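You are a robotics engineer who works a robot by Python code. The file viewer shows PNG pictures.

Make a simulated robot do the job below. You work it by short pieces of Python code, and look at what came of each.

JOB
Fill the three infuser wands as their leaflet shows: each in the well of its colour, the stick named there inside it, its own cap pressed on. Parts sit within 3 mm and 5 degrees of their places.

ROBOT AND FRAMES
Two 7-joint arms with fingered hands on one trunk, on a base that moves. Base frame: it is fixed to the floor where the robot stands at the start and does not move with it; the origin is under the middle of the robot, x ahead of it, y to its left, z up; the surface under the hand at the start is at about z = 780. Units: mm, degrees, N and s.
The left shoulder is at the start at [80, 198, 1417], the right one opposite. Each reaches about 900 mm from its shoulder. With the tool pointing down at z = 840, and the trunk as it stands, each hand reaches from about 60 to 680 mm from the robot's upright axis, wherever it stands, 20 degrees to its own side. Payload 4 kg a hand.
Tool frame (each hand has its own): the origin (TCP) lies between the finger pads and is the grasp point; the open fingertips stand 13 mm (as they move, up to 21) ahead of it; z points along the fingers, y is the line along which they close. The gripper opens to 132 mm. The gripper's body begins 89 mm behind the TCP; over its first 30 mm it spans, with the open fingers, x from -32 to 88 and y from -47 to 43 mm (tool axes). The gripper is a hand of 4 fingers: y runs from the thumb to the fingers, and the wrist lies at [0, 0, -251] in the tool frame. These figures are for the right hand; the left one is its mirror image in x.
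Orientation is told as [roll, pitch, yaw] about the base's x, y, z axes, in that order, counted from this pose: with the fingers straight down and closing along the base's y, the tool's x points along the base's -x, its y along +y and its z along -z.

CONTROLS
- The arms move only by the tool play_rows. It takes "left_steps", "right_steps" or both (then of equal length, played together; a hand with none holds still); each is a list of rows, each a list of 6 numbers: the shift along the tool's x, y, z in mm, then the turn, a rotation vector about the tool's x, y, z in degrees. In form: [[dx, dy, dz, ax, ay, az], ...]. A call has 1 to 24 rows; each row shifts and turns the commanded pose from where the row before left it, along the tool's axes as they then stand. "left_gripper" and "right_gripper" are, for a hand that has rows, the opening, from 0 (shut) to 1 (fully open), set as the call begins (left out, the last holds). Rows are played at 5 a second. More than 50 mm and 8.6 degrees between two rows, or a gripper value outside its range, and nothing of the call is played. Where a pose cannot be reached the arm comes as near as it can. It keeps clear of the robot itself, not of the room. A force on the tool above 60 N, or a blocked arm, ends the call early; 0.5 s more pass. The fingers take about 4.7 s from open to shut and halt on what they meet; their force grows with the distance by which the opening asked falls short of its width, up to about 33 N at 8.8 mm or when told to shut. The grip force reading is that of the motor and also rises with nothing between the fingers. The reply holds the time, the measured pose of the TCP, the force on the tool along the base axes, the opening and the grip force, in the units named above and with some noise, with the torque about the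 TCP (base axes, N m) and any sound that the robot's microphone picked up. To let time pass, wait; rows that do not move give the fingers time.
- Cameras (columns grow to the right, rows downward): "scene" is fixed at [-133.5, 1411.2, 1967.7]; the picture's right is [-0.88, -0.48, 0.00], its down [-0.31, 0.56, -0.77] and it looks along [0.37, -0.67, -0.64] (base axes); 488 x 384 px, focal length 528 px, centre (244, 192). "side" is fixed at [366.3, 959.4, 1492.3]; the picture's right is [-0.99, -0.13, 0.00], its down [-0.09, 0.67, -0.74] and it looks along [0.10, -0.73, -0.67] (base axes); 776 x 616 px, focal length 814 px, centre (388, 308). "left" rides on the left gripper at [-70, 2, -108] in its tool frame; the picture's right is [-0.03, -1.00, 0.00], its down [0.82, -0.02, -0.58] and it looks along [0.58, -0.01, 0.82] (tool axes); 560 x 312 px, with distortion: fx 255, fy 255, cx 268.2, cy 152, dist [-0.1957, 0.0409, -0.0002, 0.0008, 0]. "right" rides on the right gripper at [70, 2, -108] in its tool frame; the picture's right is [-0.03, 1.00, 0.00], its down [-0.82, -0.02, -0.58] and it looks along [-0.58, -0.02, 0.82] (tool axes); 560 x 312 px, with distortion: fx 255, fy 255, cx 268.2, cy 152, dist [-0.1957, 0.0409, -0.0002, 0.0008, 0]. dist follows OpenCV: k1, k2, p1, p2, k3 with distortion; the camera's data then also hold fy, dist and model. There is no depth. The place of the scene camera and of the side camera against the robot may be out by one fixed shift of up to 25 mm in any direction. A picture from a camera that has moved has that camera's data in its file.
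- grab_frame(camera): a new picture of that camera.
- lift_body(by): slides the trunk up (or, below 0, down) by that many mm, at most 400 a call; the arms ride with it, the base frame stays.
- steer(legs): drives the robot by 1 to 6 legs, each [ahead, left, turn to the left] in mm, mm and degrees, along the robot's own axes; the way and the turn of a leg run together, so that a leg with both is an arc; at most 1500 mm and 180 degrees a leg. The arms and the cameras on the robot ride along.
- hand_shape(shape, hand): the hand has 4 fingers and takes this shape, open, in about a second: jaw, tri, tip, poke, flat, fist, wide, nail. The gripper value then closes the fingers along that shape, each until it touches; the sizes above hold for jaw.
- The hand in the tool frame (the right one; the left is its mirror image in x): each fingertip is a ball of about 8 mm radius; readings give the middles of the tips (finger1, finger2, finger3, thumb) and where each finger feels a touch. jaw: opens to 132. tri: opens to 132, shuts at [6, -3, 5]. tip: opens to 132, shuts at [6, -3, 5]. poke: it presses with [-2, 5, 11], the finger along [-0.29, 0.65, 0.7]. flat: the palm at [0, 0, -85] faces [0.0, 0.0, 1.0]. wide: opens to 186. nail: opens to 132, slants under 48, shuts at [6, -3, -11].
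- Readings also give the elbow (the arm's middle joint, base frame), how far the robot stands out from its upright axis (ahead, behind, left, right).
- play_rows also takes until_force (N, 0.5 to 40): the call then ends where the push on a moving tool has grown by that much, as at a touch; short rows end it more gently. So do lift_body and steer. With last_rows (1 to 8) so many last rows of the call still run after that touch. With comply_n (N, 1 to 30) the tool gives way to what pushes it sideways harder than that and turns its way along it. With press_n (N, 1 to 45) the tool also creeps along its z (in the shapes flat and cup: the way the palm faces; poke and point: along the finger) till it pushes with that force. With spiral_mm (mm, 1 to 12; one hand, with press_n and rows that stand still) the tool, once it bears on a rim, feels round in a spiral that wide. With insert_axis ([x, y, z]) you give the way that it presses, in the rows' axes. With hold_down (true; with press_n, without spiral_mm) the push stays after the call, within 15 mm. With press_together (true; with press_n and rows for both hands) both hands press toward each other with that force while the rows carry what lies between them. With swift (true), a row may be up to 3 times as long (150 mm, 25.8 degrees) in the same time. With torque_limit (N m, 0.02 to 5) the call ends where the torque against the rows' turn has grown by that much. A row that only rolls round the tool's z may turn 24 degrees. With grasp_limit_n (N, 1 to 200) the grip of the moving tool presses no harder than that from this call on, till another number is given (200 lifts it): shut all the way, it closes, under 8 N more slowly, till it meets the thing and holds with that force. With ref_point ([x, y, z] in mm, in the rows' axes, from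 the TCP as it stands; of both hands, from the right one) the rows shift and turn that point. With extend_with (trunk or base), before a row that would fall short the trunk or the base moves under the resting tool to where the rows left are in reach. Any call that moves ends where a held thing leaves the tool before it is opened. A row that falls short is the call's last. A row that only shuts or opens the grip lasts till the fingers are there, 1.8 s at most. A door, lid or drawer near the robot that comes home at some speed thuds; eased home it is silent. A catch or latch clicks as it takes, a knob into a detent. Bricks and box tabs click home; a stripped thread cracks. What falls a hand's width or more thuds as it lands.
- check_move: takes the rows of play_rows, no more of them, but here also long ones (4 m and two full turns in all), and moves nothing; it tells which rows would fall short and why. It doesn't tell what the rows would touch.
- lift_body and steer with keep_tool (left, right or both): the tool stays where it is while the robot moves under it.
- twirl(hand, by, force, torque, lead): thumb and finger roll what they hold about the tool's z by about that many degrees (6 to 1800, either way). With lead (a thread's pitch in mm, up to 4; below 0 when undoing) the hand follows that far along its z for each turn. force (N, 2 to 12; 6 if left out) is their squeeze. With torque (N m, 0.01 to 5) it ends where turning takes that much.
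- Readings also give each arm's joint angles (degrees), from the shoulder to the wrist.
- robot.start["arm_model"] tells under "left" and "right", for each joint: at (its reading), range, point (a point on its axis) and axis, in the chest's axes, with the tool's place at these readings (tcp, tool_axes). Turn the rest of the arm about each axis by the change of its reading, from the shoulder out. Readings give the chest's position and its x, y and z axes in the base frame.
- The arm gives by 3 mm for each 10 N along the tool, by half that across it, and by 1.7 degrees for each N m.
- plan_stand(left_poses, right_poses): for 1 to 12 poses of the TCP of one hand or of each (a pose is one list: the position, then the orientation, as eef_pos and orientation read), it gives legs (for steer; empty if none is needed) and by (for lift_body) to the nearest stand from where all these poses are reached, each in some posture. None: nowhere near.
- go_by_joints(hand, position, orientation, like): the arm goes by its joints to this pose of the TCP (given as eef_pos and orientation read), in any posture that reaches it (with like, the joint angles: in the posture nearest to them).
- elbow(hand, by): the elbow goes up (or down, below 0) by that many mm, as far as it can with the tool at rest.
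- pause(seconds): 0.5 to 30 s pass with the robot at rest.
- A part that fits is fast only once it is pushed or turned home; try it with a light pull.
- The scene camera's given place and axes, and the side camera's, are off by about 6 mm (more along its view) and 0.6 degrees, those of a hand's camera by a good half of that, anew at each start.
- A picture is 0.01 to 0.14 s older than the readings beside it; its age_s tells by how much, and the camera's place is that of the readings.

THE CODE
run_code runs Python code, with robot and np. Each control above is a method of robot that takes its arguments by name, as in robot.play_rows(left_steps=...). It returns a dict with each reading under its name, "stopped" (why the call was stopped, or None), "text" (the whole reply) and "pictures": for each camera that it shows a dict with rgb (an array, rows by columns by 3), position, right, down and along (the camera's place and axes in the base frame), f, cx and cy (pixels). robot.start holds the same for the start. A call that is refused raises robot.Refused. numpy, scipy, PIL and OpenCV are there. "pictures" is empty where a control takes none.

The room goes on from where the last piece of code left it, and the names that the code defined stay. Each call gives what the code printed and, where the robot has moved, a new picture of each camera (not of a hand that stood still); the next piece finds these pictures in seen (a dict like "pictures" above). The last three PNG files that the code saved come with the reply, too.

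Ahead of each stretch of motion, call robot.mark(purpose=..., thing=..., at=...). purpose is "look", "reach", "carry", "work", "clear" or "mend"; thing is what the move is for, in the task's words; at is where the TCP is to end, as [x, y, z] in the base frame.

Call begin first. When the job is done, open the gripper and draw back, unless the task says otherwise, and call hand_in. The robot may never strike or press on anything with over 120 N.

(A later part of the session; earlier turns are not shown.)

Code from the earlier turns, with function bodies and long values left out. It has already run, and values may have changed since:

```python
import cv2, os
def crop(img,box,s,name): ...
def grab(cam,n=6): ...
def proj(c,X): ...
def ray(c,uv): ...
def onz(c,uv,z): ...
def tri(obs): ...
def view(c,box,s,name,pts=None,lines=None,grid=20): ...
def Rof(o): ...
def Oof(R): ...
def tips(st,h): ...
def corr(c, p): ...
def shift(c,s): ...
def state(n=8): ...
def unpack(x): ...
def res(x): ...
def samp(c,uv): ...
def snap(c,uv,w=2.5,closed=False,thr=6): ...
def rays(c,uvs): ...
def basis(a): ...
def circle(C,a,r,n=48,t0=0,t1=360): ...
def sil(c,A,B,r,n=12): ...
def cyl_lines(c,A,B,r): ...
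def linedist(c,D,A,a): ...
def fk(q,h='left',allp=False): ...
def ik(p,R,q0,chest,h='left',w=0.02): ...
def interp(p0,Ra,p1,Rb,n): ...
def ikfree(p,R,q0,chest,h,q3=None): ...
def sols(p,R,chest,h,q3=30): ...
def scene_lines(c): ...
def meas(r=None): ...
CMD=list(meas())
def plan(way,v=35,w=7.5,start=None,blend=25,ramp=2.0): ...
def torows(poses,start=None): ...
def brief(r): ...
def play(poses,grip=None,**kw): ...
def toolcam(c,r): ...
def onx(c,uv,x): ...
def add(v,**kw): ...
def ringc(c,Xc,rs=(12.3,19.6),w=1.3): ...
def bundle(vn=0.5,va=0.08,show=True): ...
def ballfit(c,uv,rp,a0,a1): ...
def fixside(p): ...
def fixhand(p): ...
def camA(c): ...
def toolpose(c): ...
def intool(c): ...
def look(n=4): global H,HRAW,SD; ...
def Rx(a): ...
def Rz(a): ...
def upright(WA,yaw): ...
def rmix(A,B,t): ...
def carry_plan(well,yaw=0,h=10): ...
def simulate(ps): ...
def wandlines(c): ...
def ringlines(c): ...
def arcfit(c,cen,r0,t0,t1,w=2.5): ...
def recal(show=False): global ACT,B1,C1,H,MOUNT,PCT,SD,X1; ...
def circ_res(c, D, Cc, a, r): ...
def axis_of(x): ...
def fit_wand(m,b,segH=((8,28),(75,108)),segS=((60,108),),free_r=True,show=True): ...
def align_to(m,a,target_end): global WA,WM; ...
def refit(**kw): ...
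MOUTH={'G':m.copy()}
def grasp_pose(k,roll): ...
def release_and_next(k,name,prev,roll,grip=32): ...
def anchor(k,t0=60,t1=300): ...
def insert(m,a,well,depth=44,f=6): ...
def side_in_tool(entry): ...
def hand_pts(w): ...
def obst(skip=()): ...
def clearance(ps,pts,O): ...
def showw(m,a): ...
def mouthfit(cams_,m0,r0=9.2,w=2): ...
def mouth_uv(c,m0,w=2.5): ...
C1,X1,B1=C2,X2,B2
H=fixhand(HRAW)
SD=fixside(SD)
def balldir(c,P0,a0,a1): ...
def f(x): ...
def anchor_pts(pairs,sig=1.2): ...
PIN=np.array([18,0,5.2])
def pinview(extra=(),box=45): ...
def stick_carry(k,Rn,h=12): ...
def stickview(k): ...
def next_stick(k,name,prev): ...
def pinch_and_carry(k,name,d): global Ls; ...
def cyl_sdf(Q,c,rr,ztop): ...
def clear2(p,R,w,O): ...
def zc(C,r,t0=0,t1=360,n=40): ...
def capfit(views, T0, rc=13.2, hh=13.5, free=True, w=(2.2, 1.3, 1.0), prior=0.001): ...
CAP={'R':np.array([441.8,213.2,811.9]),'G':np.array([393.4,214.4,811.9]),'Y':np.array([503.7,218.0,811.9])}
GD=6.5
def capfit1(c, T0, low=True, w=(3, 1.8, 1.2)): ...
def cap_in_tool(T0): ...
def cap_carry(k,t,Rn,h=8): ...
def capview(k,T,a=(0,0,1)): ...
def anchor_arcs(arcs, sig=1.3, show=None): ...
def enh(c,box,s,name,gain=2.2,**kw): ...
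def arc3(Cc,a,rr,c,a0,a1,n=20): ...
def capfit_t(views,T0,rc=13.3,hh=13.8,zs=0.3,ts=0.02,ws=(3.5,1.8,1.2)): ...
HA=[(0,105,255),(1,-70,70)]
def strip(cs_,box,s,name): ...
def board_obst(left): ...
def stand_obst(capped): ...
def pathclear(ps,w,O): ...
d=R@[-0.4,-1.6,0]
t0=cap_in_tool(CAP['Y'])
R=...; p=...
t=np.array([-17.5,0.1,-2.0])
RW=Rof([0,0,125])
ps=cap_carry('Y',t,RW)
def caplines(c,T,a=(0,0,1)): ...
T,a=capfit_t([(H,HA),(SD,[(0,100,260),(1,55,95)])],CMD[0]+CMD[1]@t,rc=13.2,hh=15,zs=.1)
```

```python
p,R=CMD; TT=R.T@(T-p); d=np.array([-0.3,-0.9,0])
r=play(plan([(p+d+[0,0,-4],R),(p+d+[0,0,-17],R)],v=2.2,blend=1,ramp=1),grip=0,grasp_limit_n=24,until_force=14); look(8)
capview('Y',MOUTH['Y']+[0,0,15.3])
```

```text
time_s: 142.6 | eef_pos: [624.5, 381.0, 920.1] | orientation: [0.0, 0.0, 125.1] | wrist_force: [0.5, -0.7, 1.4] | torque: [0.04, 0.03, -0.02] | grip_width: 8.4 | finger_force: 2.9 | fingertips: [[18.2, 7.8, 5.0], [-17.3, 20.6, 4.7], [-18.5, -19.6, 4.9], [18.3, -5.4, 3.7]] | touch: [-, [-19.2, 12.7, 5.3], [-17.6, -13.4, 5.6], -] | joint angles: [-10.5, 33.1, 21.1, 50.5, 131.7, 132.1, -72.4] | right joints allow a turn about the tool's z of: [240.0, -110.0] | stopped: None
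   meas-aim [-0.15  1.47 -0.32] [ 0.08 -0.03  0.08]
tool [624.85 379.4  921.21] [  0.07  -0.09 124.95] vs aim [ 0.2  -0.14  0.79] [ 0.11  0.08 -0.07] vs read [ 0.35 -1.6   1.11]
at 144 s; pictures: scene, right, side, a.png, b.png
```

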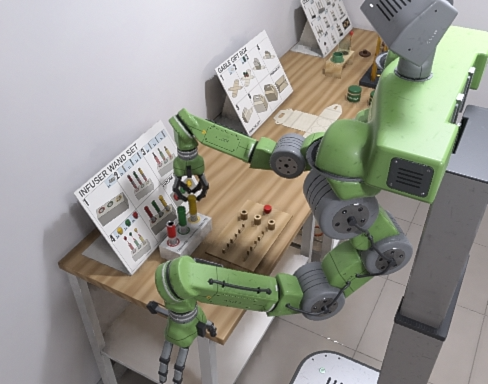

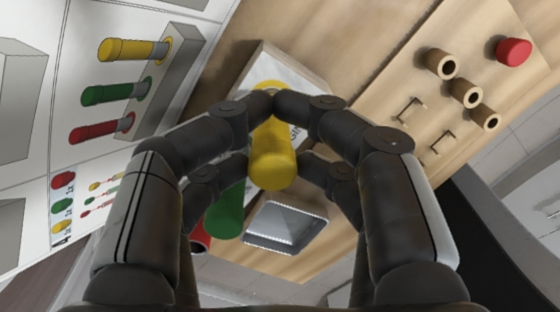

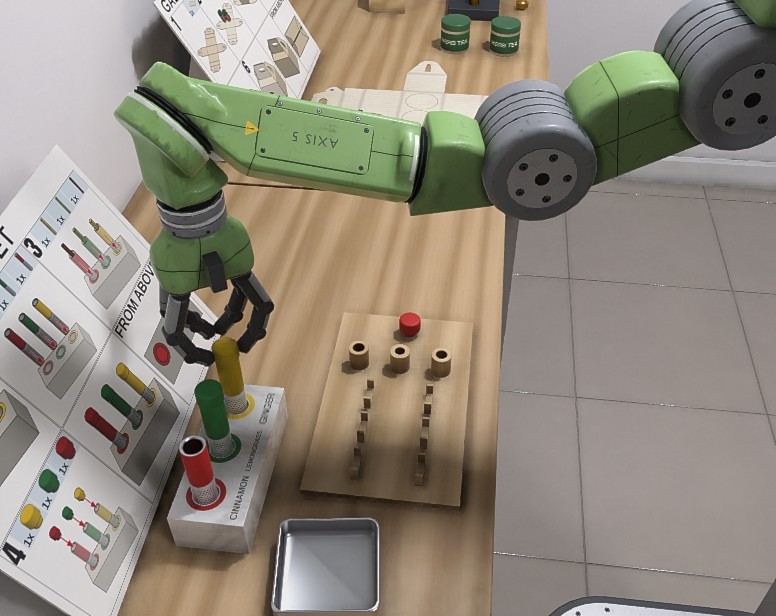

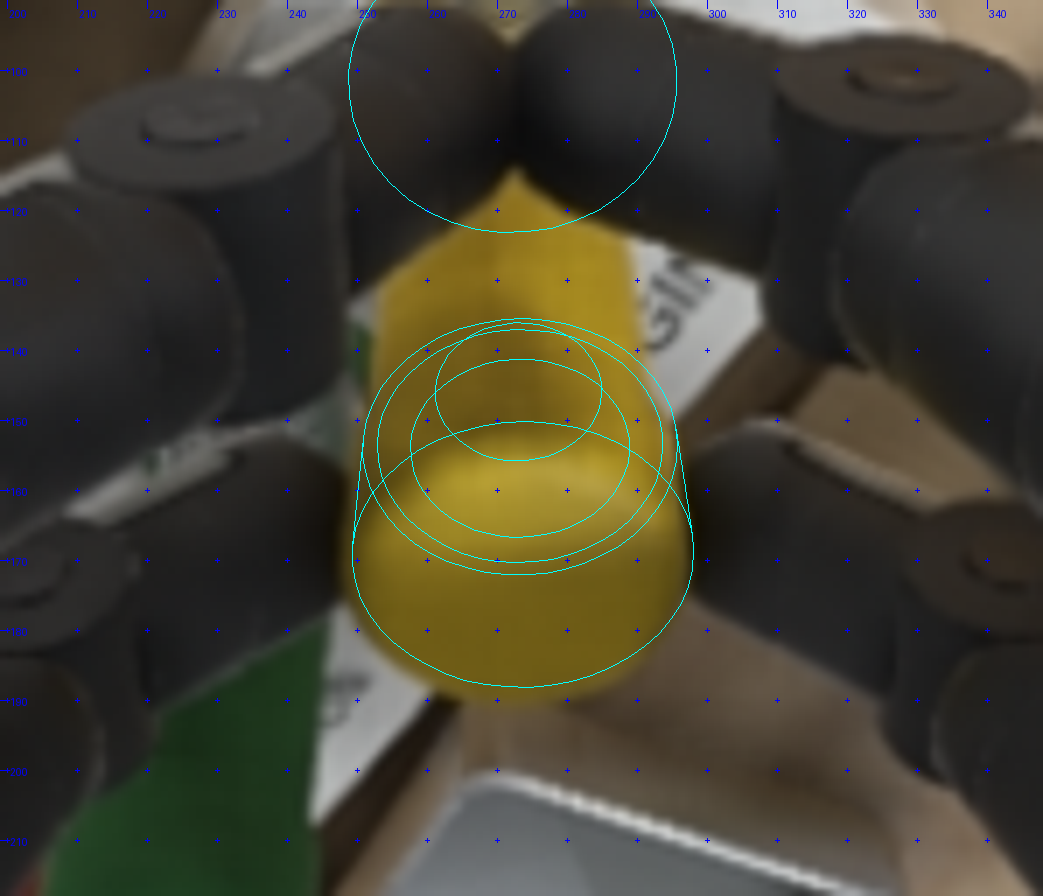

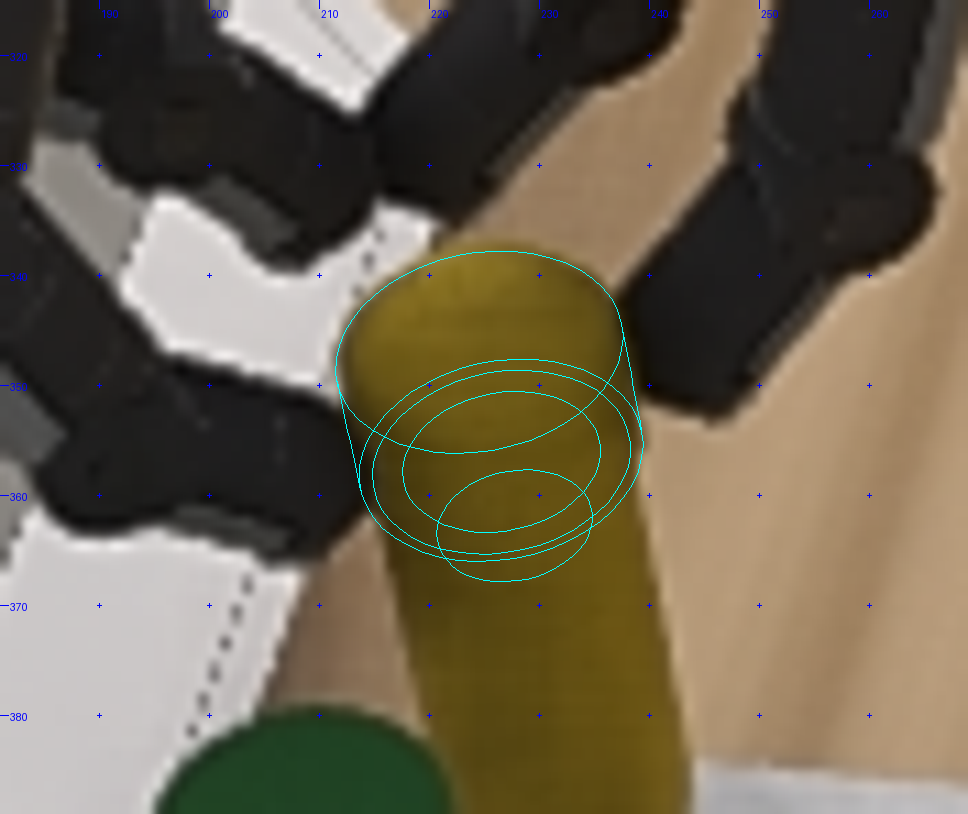

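```python
p,R=CMD; SDa=SD
robot.mark(purpose='work',thing='yellow cap',at=(p+[0,0,-2]).round(0).tolist())
r=play([(p+[0,0,-s],R) for s in (1.7,3.4,5.0)]); look(4)
capview('Y',MOUTH['Y']+[0,0,15.3])
```

```text
time_s: 145.1 | eef_pos: [624.3, 379.9, 916.1] | orientation: [0.1, -0.1, 125.1] | wrist_force: [-0.3, -0.4, 2.1] | torque: [-0.01, 0.06, -0.03] | grip_width: 8.3 | finger_force: 2.9 | fingertips: [[18.2, 7.8, 5.0], [-18.0, 18.9, 4.7], [-18.5, -19.6, 4.9], [18.3, -5.4, 3.7]] | touch: [-, [-18.4, 12.7, 4.6], [-17.7, -13.3, 5.0], -] | joint angles: [-10.5, 33.3, 20.3, 50.3, 132.4, 131.0, -71.7] | right joints allow a turn about the tool's z of: [240.0, -110.0] | heard: snap | stopped: None
   meas-aim [-0.55  0.5  -0.11] [-0.01  0.03  0.15]
tool [625.03 380.09 915.54] [  0.11  -0.03 125.07] vs aim [ 0.18  0.69 -0.67] [-0.07 -0.    0.12] vs read [ 0.73  0.19 -0.56]
at 146 s; pictures: scene, right, side, a.png, b.png
```

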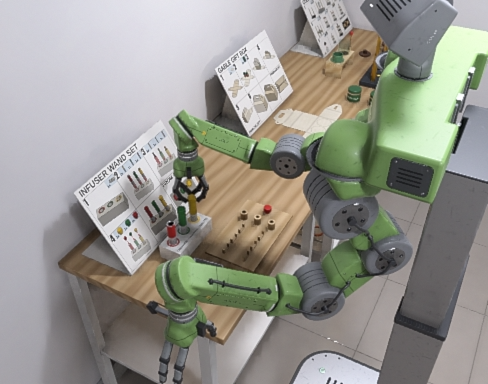

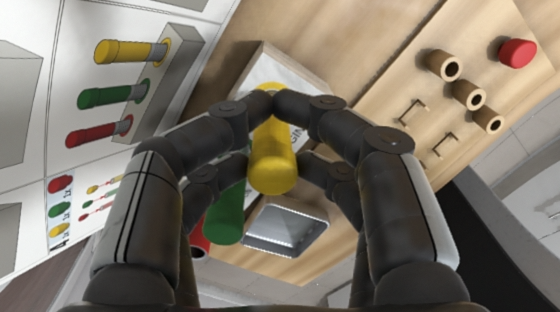

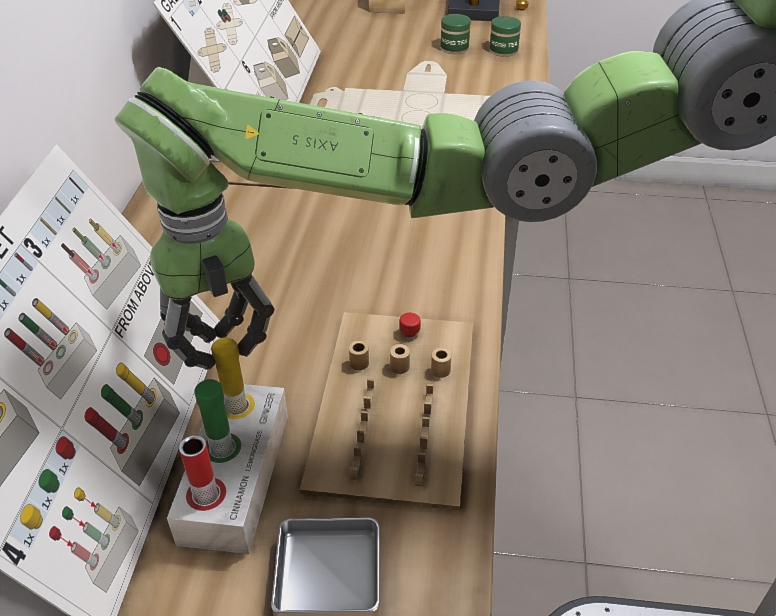

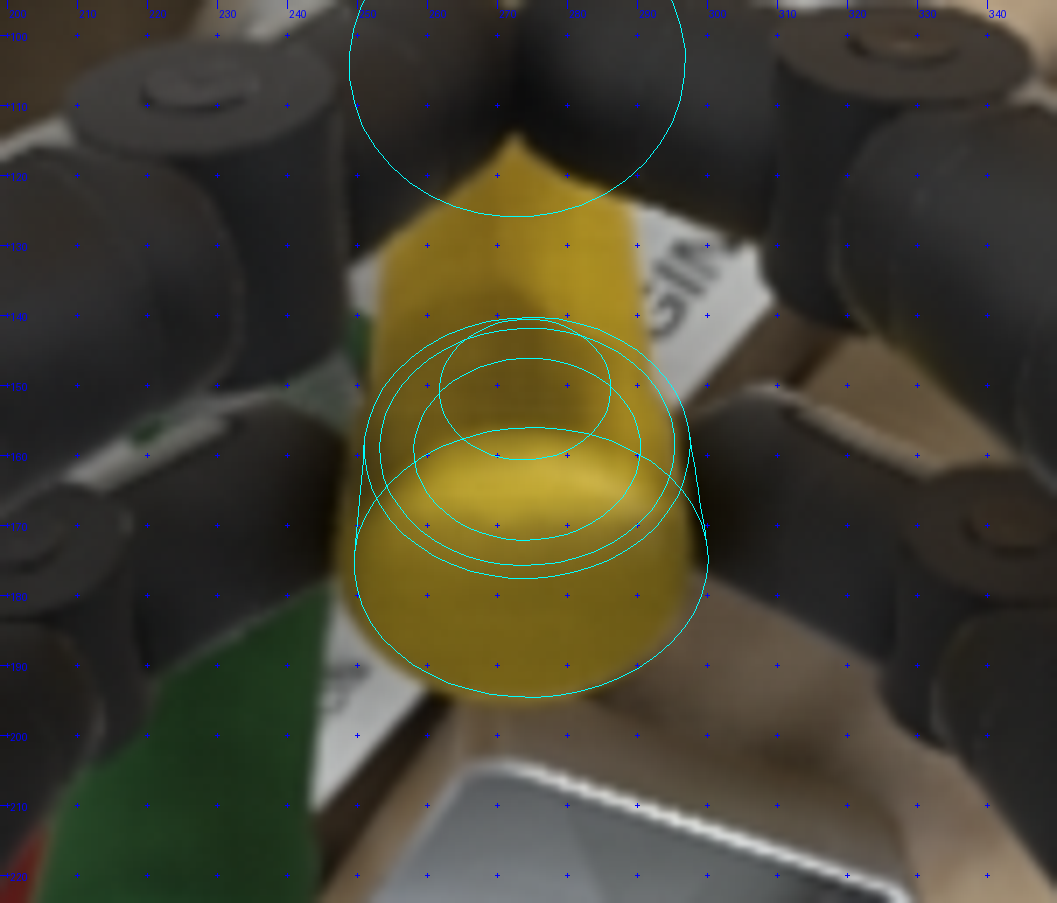

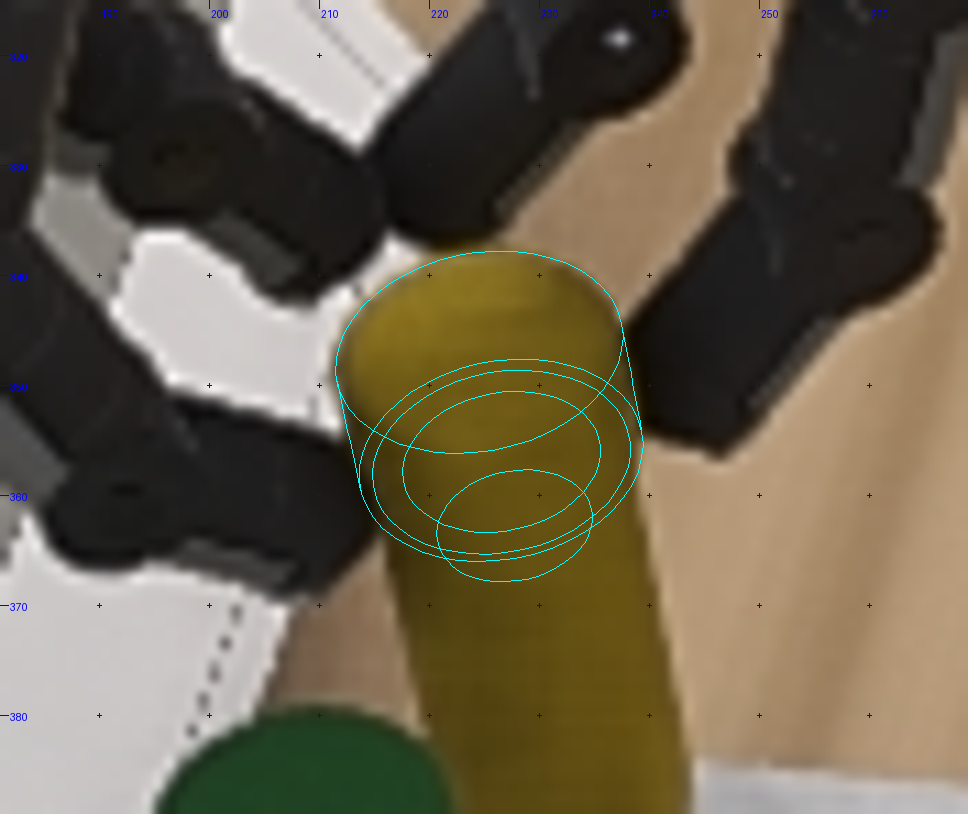

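```python
p,R=CMD; SDb=SD
r=play([(p+[0,0,s],R) for s in (2.5,5.0)]); look(5)
strip([SDa,SDb,SD],(205,325,260,425),8,'a.png')
```

```text
time_s: 148.4 | eef_pos: [623.5, 379.6, 919.0] | orientation: [0.0, 0.0, 125.1] | wrist_force: [0.0, -0.5, -1.3] | torque: [-0.02, -0.02, 0.01] | grip_width: 8.2 | finger_force: 3.0 | fingertips: [[18.2, 7.8, 5.0], [-17.7, 20.2, 4.7], [-18.5, -19.6, 4.9], [18.3, -5.4, 3.7]] | touch: [-, [-18.9, 13.1, 4.3], [-18.0, -12.8, 4.9], -] | joint angles: [-10.6, 32.9, 21.2, 50.6, 131.6, 132.1, -72.4] | right joints allow a turn about the tool's z of: [240.0, -110.0] | stopped: None
   meas-aim [-1.53 -0.49 -1.54] [ 0.04 -0.11  0.03]
tool [626.28 378.58 920.28] [  0.13   0.02 124.93] vs aim [ 1.25 -1.51 -0.26] [-0.05 -0.01 -0.13] vs read [ 2.78 -1.02  1.28]
at 149 s; pictures: scene, right, side, a.png
```

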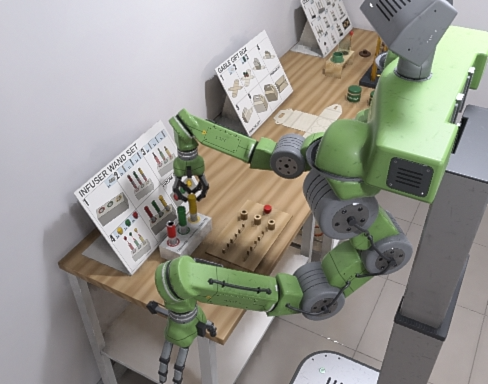

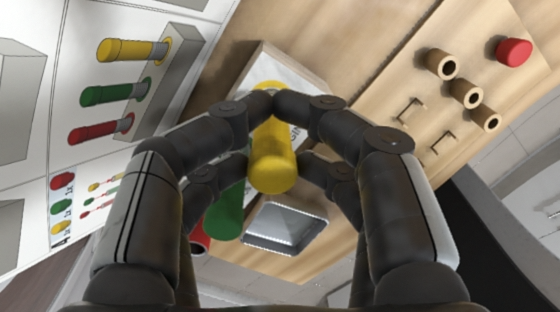

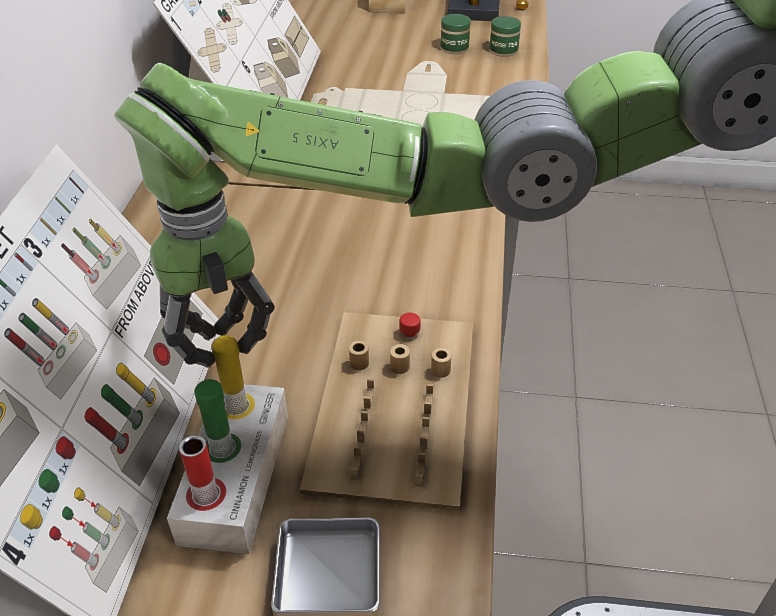

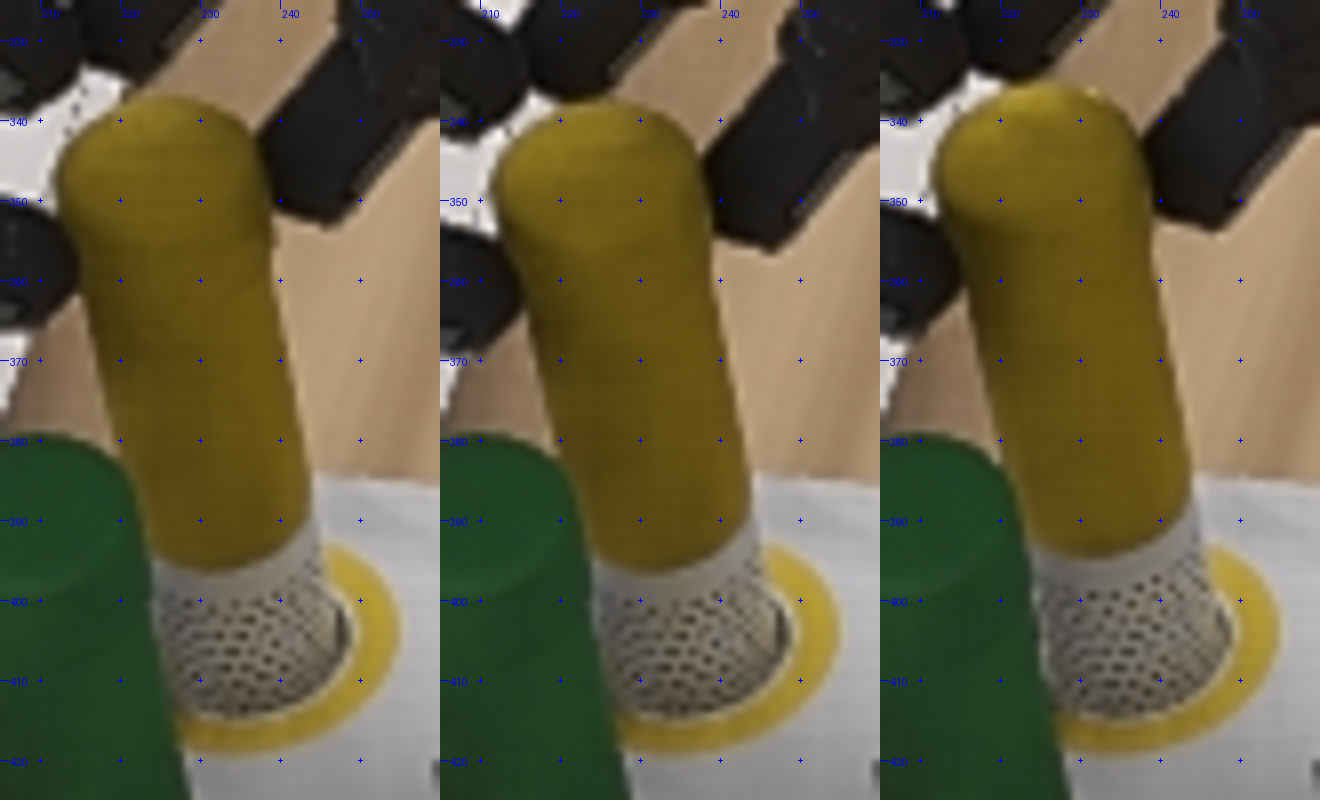

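```python
for yaw in (70,80,85,90,100,110,150,160,170,180,190,200,210):
    Rt=Rof([0,0,yaw]); print(yaw,[min(clear2(CAP['R']-[0,0,GD]-Rt@PIN,Rt,w,board_obst('')).values()) for w in (35,20,-4)],clear2(MOUTH['R']+[0,0,6]-Rt@PIN,Rt,36,stand_obst('GY'))['wG'])
```

```text
70 [3.2, 3.6, 2.9] 34.0
80 [2.1, 6.7, 5.2] 38.4
85 [3.3, 6.6, 5.8] 40.6
90 [5.3, 7.5, 4.9] 42.7
100 [4.6, 3.1, 2.5] 38.6
110 [-0.9, -1.3, 0.8] 34.2
150 [0.3, 5.6, 13.9] 9.8
160 [4.7, 8.0, 13.4] 4.0
170 [2.0, 6.6, 14.8] -0.0
180 [2.3, 8.7, 17.8] -1.3
190 [5.3, 10.8, 19.0] -0.1
200 [10.4, 14.4, 21.4] 1.3
210 [14.7, 19.2, 24.6] -5.7
at 149 s; pictures: none, as the robot has not moved
```

```python
CMD[0]=np.array([624.6,379.2,920.6]); p,R=CMD; p1=p+[0,0,-4]
RC=Rof([0,0,92]); pg=CAP['R']-[0,0,GD]-RC@(PIN+[0,0.5,0])
ps=plan([(p1+[0,0,36],R),(pg+[30,30,105],rmix(R,RC,.9)),(pg+[0,0,50],RC),(pg+[0,0,22],RC)],v=26,w=6,blend=[12,40,12],ramp=3,start=(p1,R))
cl=pathclear([(p1,R)]+ps+[(pg,RC)],36,{**board_obst('R'),**stand_obst('GY')}); print(len(ps),cl)
robot.mark(purpose='clear',thing='yellow cap',at=(p1+[0,0,30]).round(0).tolist())
r=play([(p+[0,0,-2],R),(p1,R)])
r=play([tuple(CMD)],grip=36)
ft=r['right_fingertips']
if min(cl.values())>2 and ft[1][1]-ft[2][1]>47:
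    robot.mark(purpose='reach',thing='red cap',at=pg.round(0).tolist())
    r=play(ps); look(6); t=cap_in_tool(CAP['R'])
    view(SD,(165,325,265,520),7,'b.png',grid=10)
```

```text
15 {'hY': 8.5, 'hR': 10.6, 'hG': 6.3, 'cR': 4.0, 'wY': 4.0, 'wR': 79.5, 'wG': 25.0}
time_s: 150.0 | eef_pos: [624.4, 380.2, 915.7] | orientation: [0.0, 0.0, 125.1] | wrist_force: [0.5, -1.2, 1.0] | torque: [0.03, 0.04, 0.0] | grip_width: 8.2 | finger_force: 3.0 | fingertips: [[18.2, 7.8, 5.0], [-17.7, 20.2, 4.7], [-18.5, -19.6, 4.9], [18.3, -5.4, 3.7]] | touch: [-, [-18.0, 13.4, 5.1], [-17.9, -13.3, 5.4], -] | joint angles: [-10.6, 32.9, 20.7, 50.6, 132.2, 131.3, -71.9] | right joints allow a turn about the tool's z of: [240.0, -110.0] | stopped: None
   meas-aim [-0.2  1.  -0.9] [ 0.09 -0.1   0.17]
time_s: 151.0 | eef_pos: [624.5, 380.3, 915.3] | orientation: [0.1, 0.0, 125.1] | wrist_force: [-0.2, -0.3, 0.1] | mean force: [-0.08, -0.01, 0.5] | torque: [-0.03, -0.02, 0.0] | grip_width: 36.0 | finger_force: 0.1 | fingertips: [[18.0, 25.9, 4.7], [-19.0, 26.4, 4.9], [-18.0, -25.6, 4.9], [19.7, -25.9, 4.8]] | joint angles: [-10.6, 33.0, 20.6, 50.5, 132.2, 131.2, -71.8] | right joints allow a turn about the tool's z of: [240.0, -110.0] | stopped: None
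   meas-aim [-0.1  1.1 -1.3] [ 0.03 -0.02  0.17]
time_s: 154.7 | eef_pos: [441.7, 231.4, 831.1] | orientation: [0.1, 0.1, 91.9] | wrist_force: [0.3, 0.2, -0.4] | torque: [0.0, 0.04, 0.0] | grip_width: 35.9 | finger_force: 0.0 | fingertips: [[18.0, 25.9, 4.7], [-19.0, 26.4, 4.9], [-18.0, -25.6, 4.9], [19.7, -25.9, 4.8]] | joint angles: [7.2, -10.2, 29.9, 87.4, 128.7, 136.4, -59.9] | right joints allow a turn about the tool's z of: [230.0, -120.0] | stopped: None
   meas-aim [ 0.03  0.19 -1.5 ] [-0.1  0.1 -0.1]
tool [441.93 230.29 833.58] [ 0.    0.1  91.77] vs aim [ 0.25 -0.92  0.98] [-0.1  -0.   -0.23] vs read [ 0.23 -1.11  2.48]
cap [442.41 213.71 811.9 ] in tool [16.54  0.03 21.71]
at 155 s; pictures: scene, right, side, a.png, b.png
```

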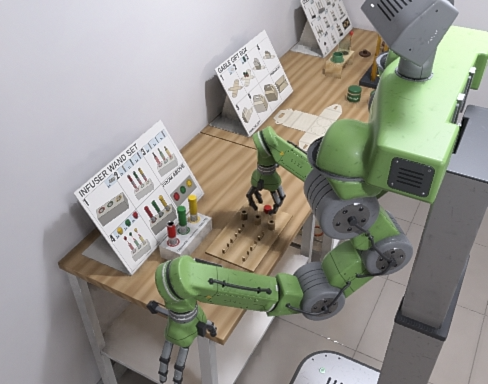

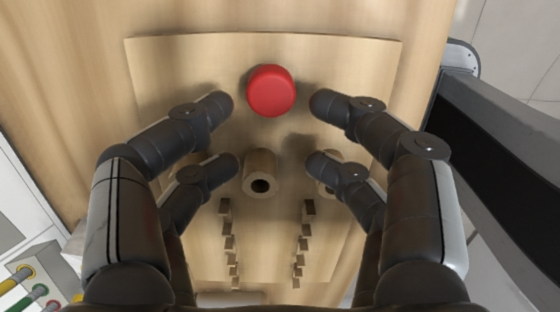

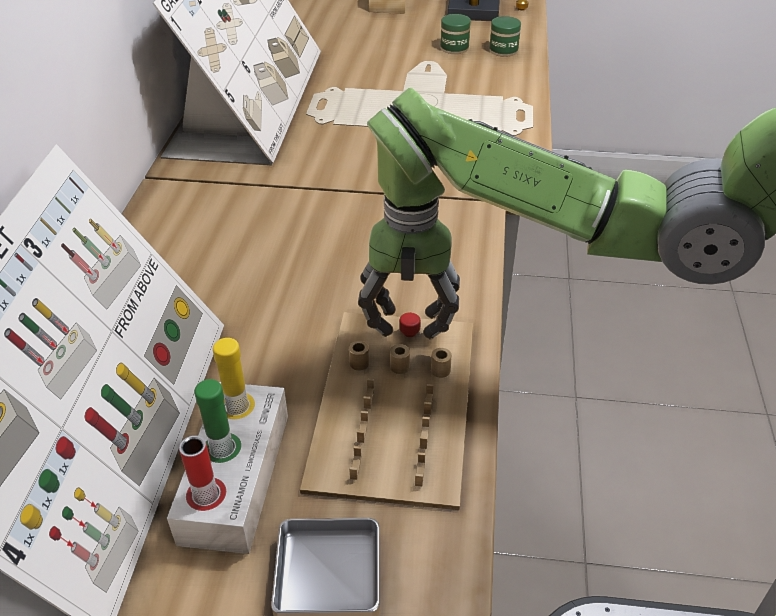

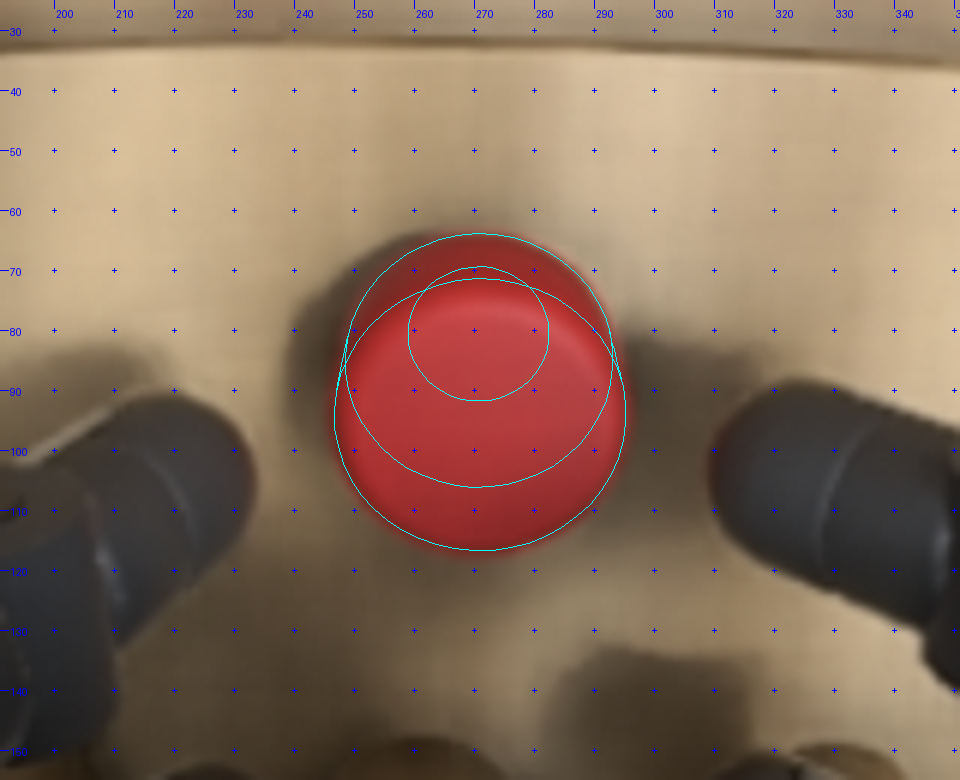

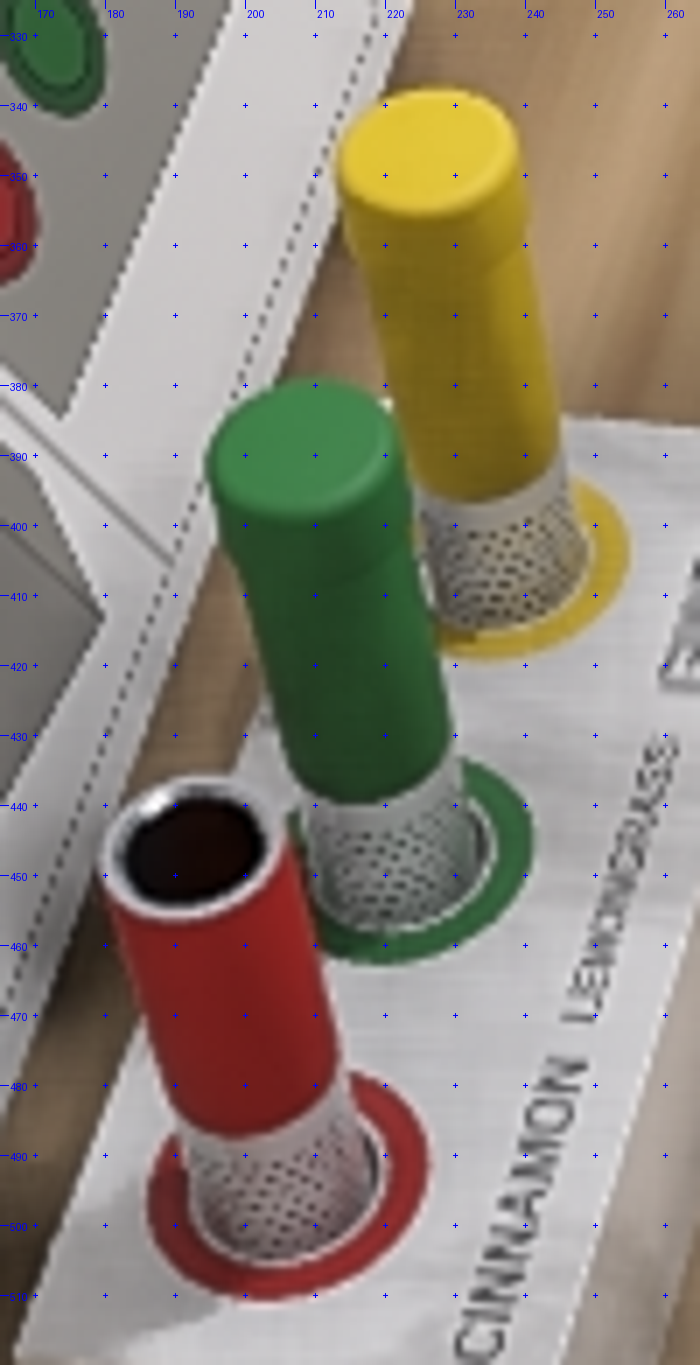

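```python
MOUTH['R']=mouthfit([SD],X1['wR']+[0,0,75.7])[:3]; print(MOUTH['R'])
p,R=CMD; d=R@[-1.1,-0.4,0]
r=play(plan([(p+d+[0,0,-8],R),(p+d+[0,0,-22.4],R)],v=8,blend=3,ramp=1.5))
r=play([tuple(CMD)]*8,grip=0,grasp_limit_n=20); look(5)
t=cap_in_tool(CMD[0]+CMD[1]@[18,0.5,-2.2])
p,R=CMD; RW=Rof([0,0,110]); pe=MOUTH['R']+[0,0,32]-RW@t
ps=plan([(p+[0,0,55],R),(pe+[-85,-50,18],RW),(pe+[0,0,12],RW),(pe,RW)],v=28,w=6,blend=[22,50,8],ramp=3)
O=stand_obst('GY'); print(len(ps),pathclear(ps,24,{**board_obst(''),**O}))
Q=np.array([q[0]+q[1]@(t+[0,0,14]) for q in ps]); print({k:(cyl_sdf(Q,*o)-14).min().round(1) for k,o in O.items()})
print(robot.check_move(right_steps=torows(ps))['text'])
```

```text
[613.99 509.64 906.9 ]
time_s: 155.9 | eef_pos: [442.6, 231.7, 808.9] | orientation: [0.1, -0.1, 91.8] | wrist_force: [-0.1, -0.7, -0.1] | torque: [0.01, -0.02, 0.04] | grip_width: 35.9 | finger_force: 0.1 | fingertips: [[18.0, 25.9, 4.7], [-19.0, 26.4, 4.9], [-18.0, -25.6, 4.9], [19.7, -25.9, 4.8]] | joint angles: [7.1, -8.8, 26.1, 86.4, 132.7, 130.5, -55.7] | right joints allow a turn about the tool's z of: [230.0, -120.0] | stopped: None
   meas-aim [ 0.31  0.3  -2.28] [0.2  0.11 0.03]
time_s: 159.5 | eef_pos: [442.6, 231.7, 808.9] | orientation: [0.0, 0.0, 91.8] | wrist_force: [-0.4, 0.4, -0.8] | mean force: [0.0, 0.09, 0.08] | torque: [-0.01, -0.01, -0.03] | grip_width: 13.9 | finger_force: 19.9 | fingertips: [[18.0, 19.5, 5.5], [-18.7, 5.5, 3.3], [-17.8, -4.7, 3.7], [19.0, -15.8, 5.2]] | touch: [[18.0, 14.9, 5.4], -, -, [18.5, -9.9, 4.4]] | joint angles: [7.1, -10.3, 29.1, 84.4, 133.3, 129.4, -55.0] | right joints allow a turn about the tool's z of: [230.0, -120.0] | stopped: None
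   meas-aim [ 0.31  0.3  -2.28] [0.1  0.   0.03]
tool [440.96 230.2  812.02] [ 0.05 -0.01 91.82] vs aim [-1.33 -1.2   0.84] [0.11 0.05 0.05] vs read [-1.64 -1.5   3.12]
cap [439.77 213.27 814.21] in tool [16.88  1.73 -2.2 ]
18 {'hY': 14.7, 'hR': 8.2, 'hG': 9.6, 'wY': 54.1, 'wR': 17.4, 'wG': 32.0}
{'wY': np.float64(73.9), 'wR': np.float64(3.9), 'wG': np.float64(27.9)}
every row is in reach
right fingertips at the last pose, as now bent (base frame): [[598.0, 506.0, 929.0], [599.0, 545.0, 930.0], [609.0, 548.0, 930.0], [632.0, 517.0, 930.0]]
at 160 s; pictures: scene, right, side, a.png
```

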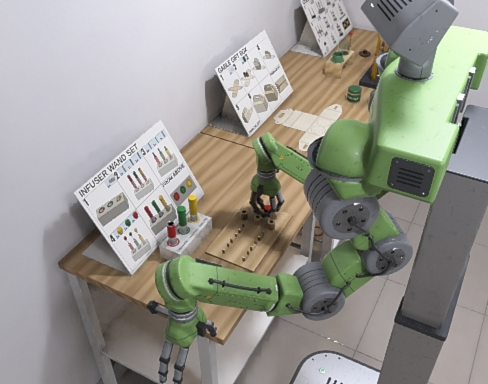

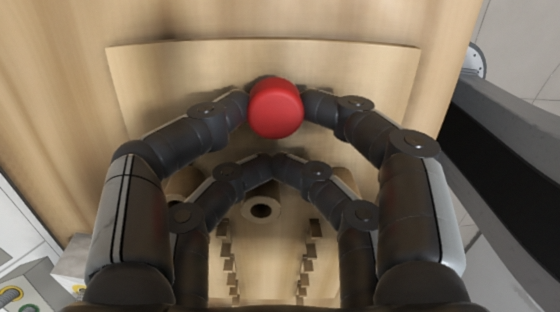

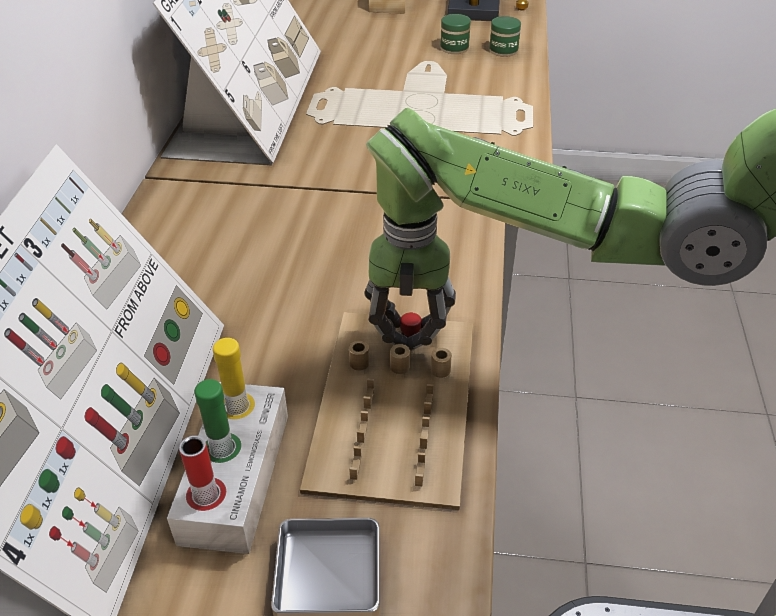

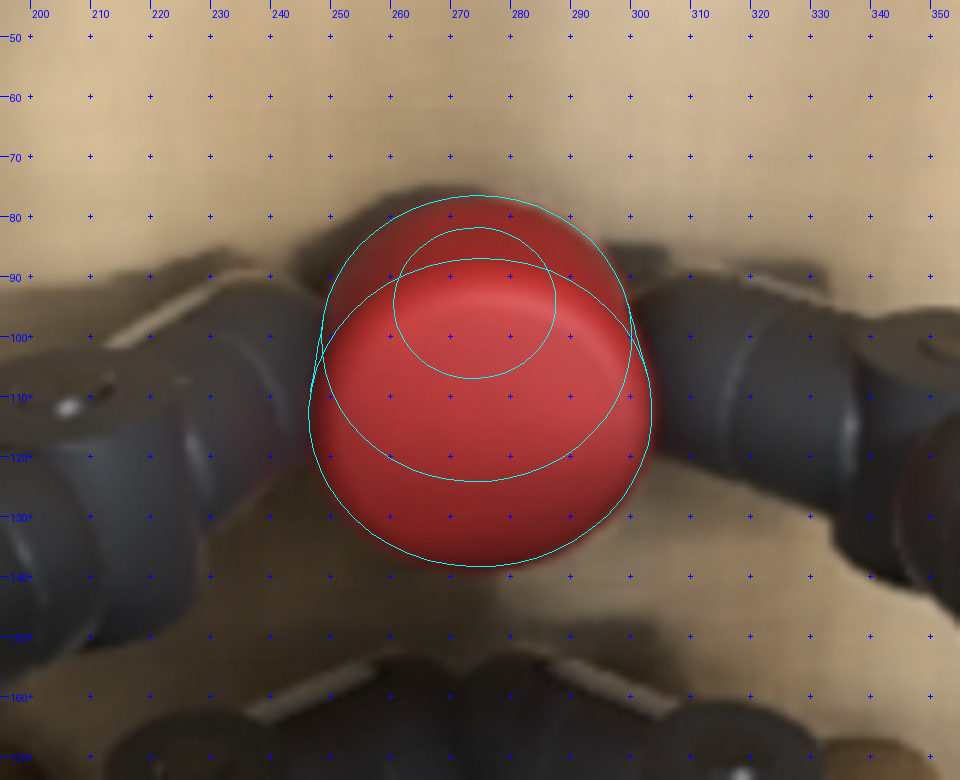

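```python
CMD[0]=np.array([442.0,230.6,811.0]); p,R=CMD
ps=plan([(p+[0,0,55],R),(pe+[-85,-50,18],RW),(pe+[0,0,12],RW),(pe,RW)],v=28,w=6,blend=[22,50,8],ramp=3)
robot.mark(purpose='carry',thing='red cap',at=(MOUTH['R']+[0,0,15]-RW@t).round(0).tolist())
r=play(ps); look(8)
anchor_arcs([(X1['wR'],19.7,-110,110),(MOUTH['R'],12,-65,65)],show='c.png')
T,a=capfit_t([(H,HA),(SD,[(0,120,240)])],CMD[0]+CMD[1]@t,rc=13.2,hh=15,zs=.2); print('tool',CMD[1].T@(T-CMD[0]),'tip',T-24*a,'mouth',MOUTH['R'])
capview('R',T,a)
```

```text
time_s: 163.4 | eef_pos: [608.8, 530.1, 938.3] | orientation: [0.1, 0.0, 110.2] | wrist_force: [-0.2, -0.1, -0.6] | torque: [0.02, -0.02, 0.0] | grip_width: 14.0 | finger_force: 20.0 | fingertips: [[18.0, 19.5, 5.5], [-18.7, 5.5, 3.3], [-17.8, -4.7, 3.7], [19.0, -15.8, 5.2]] | touch: [[17.9, 14.9, 5.2], -, -, [17.4, -11.0, 5.0]] | joint angles: [-25.3, 44.7, 13.1, 43.6, 135.1, 126.7, -39.3] | right joints allow a turn about the tool's z of: [210.0, -140.0] | stopped: None
   meas-aim [-1.05  4.01  1.6 ] [-0.03  0.09  0.2 ]
tool [609.17 528.67 937.58] [  0.17   0.02 110.15] vs aim [-0.68  2.58  0.88] [-0.07  0.15  0.15] vs read [ 0.37 -1.43 -0.72]
anchor [0.1  0.06 0.09] med 0.07850035627134014 tool [609.27 528.73 937.67]
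top [613.98 511.34 941.71] tilt [ 0.96 -2.97] med 0.052
tool [17.95  1.58 -4.04] tip [613.57 512.58 917.75] mouth [613.99 509.64 906.9 ]
at 163 s; pictures: scene, right, side, c.png, a.png, b.png
```

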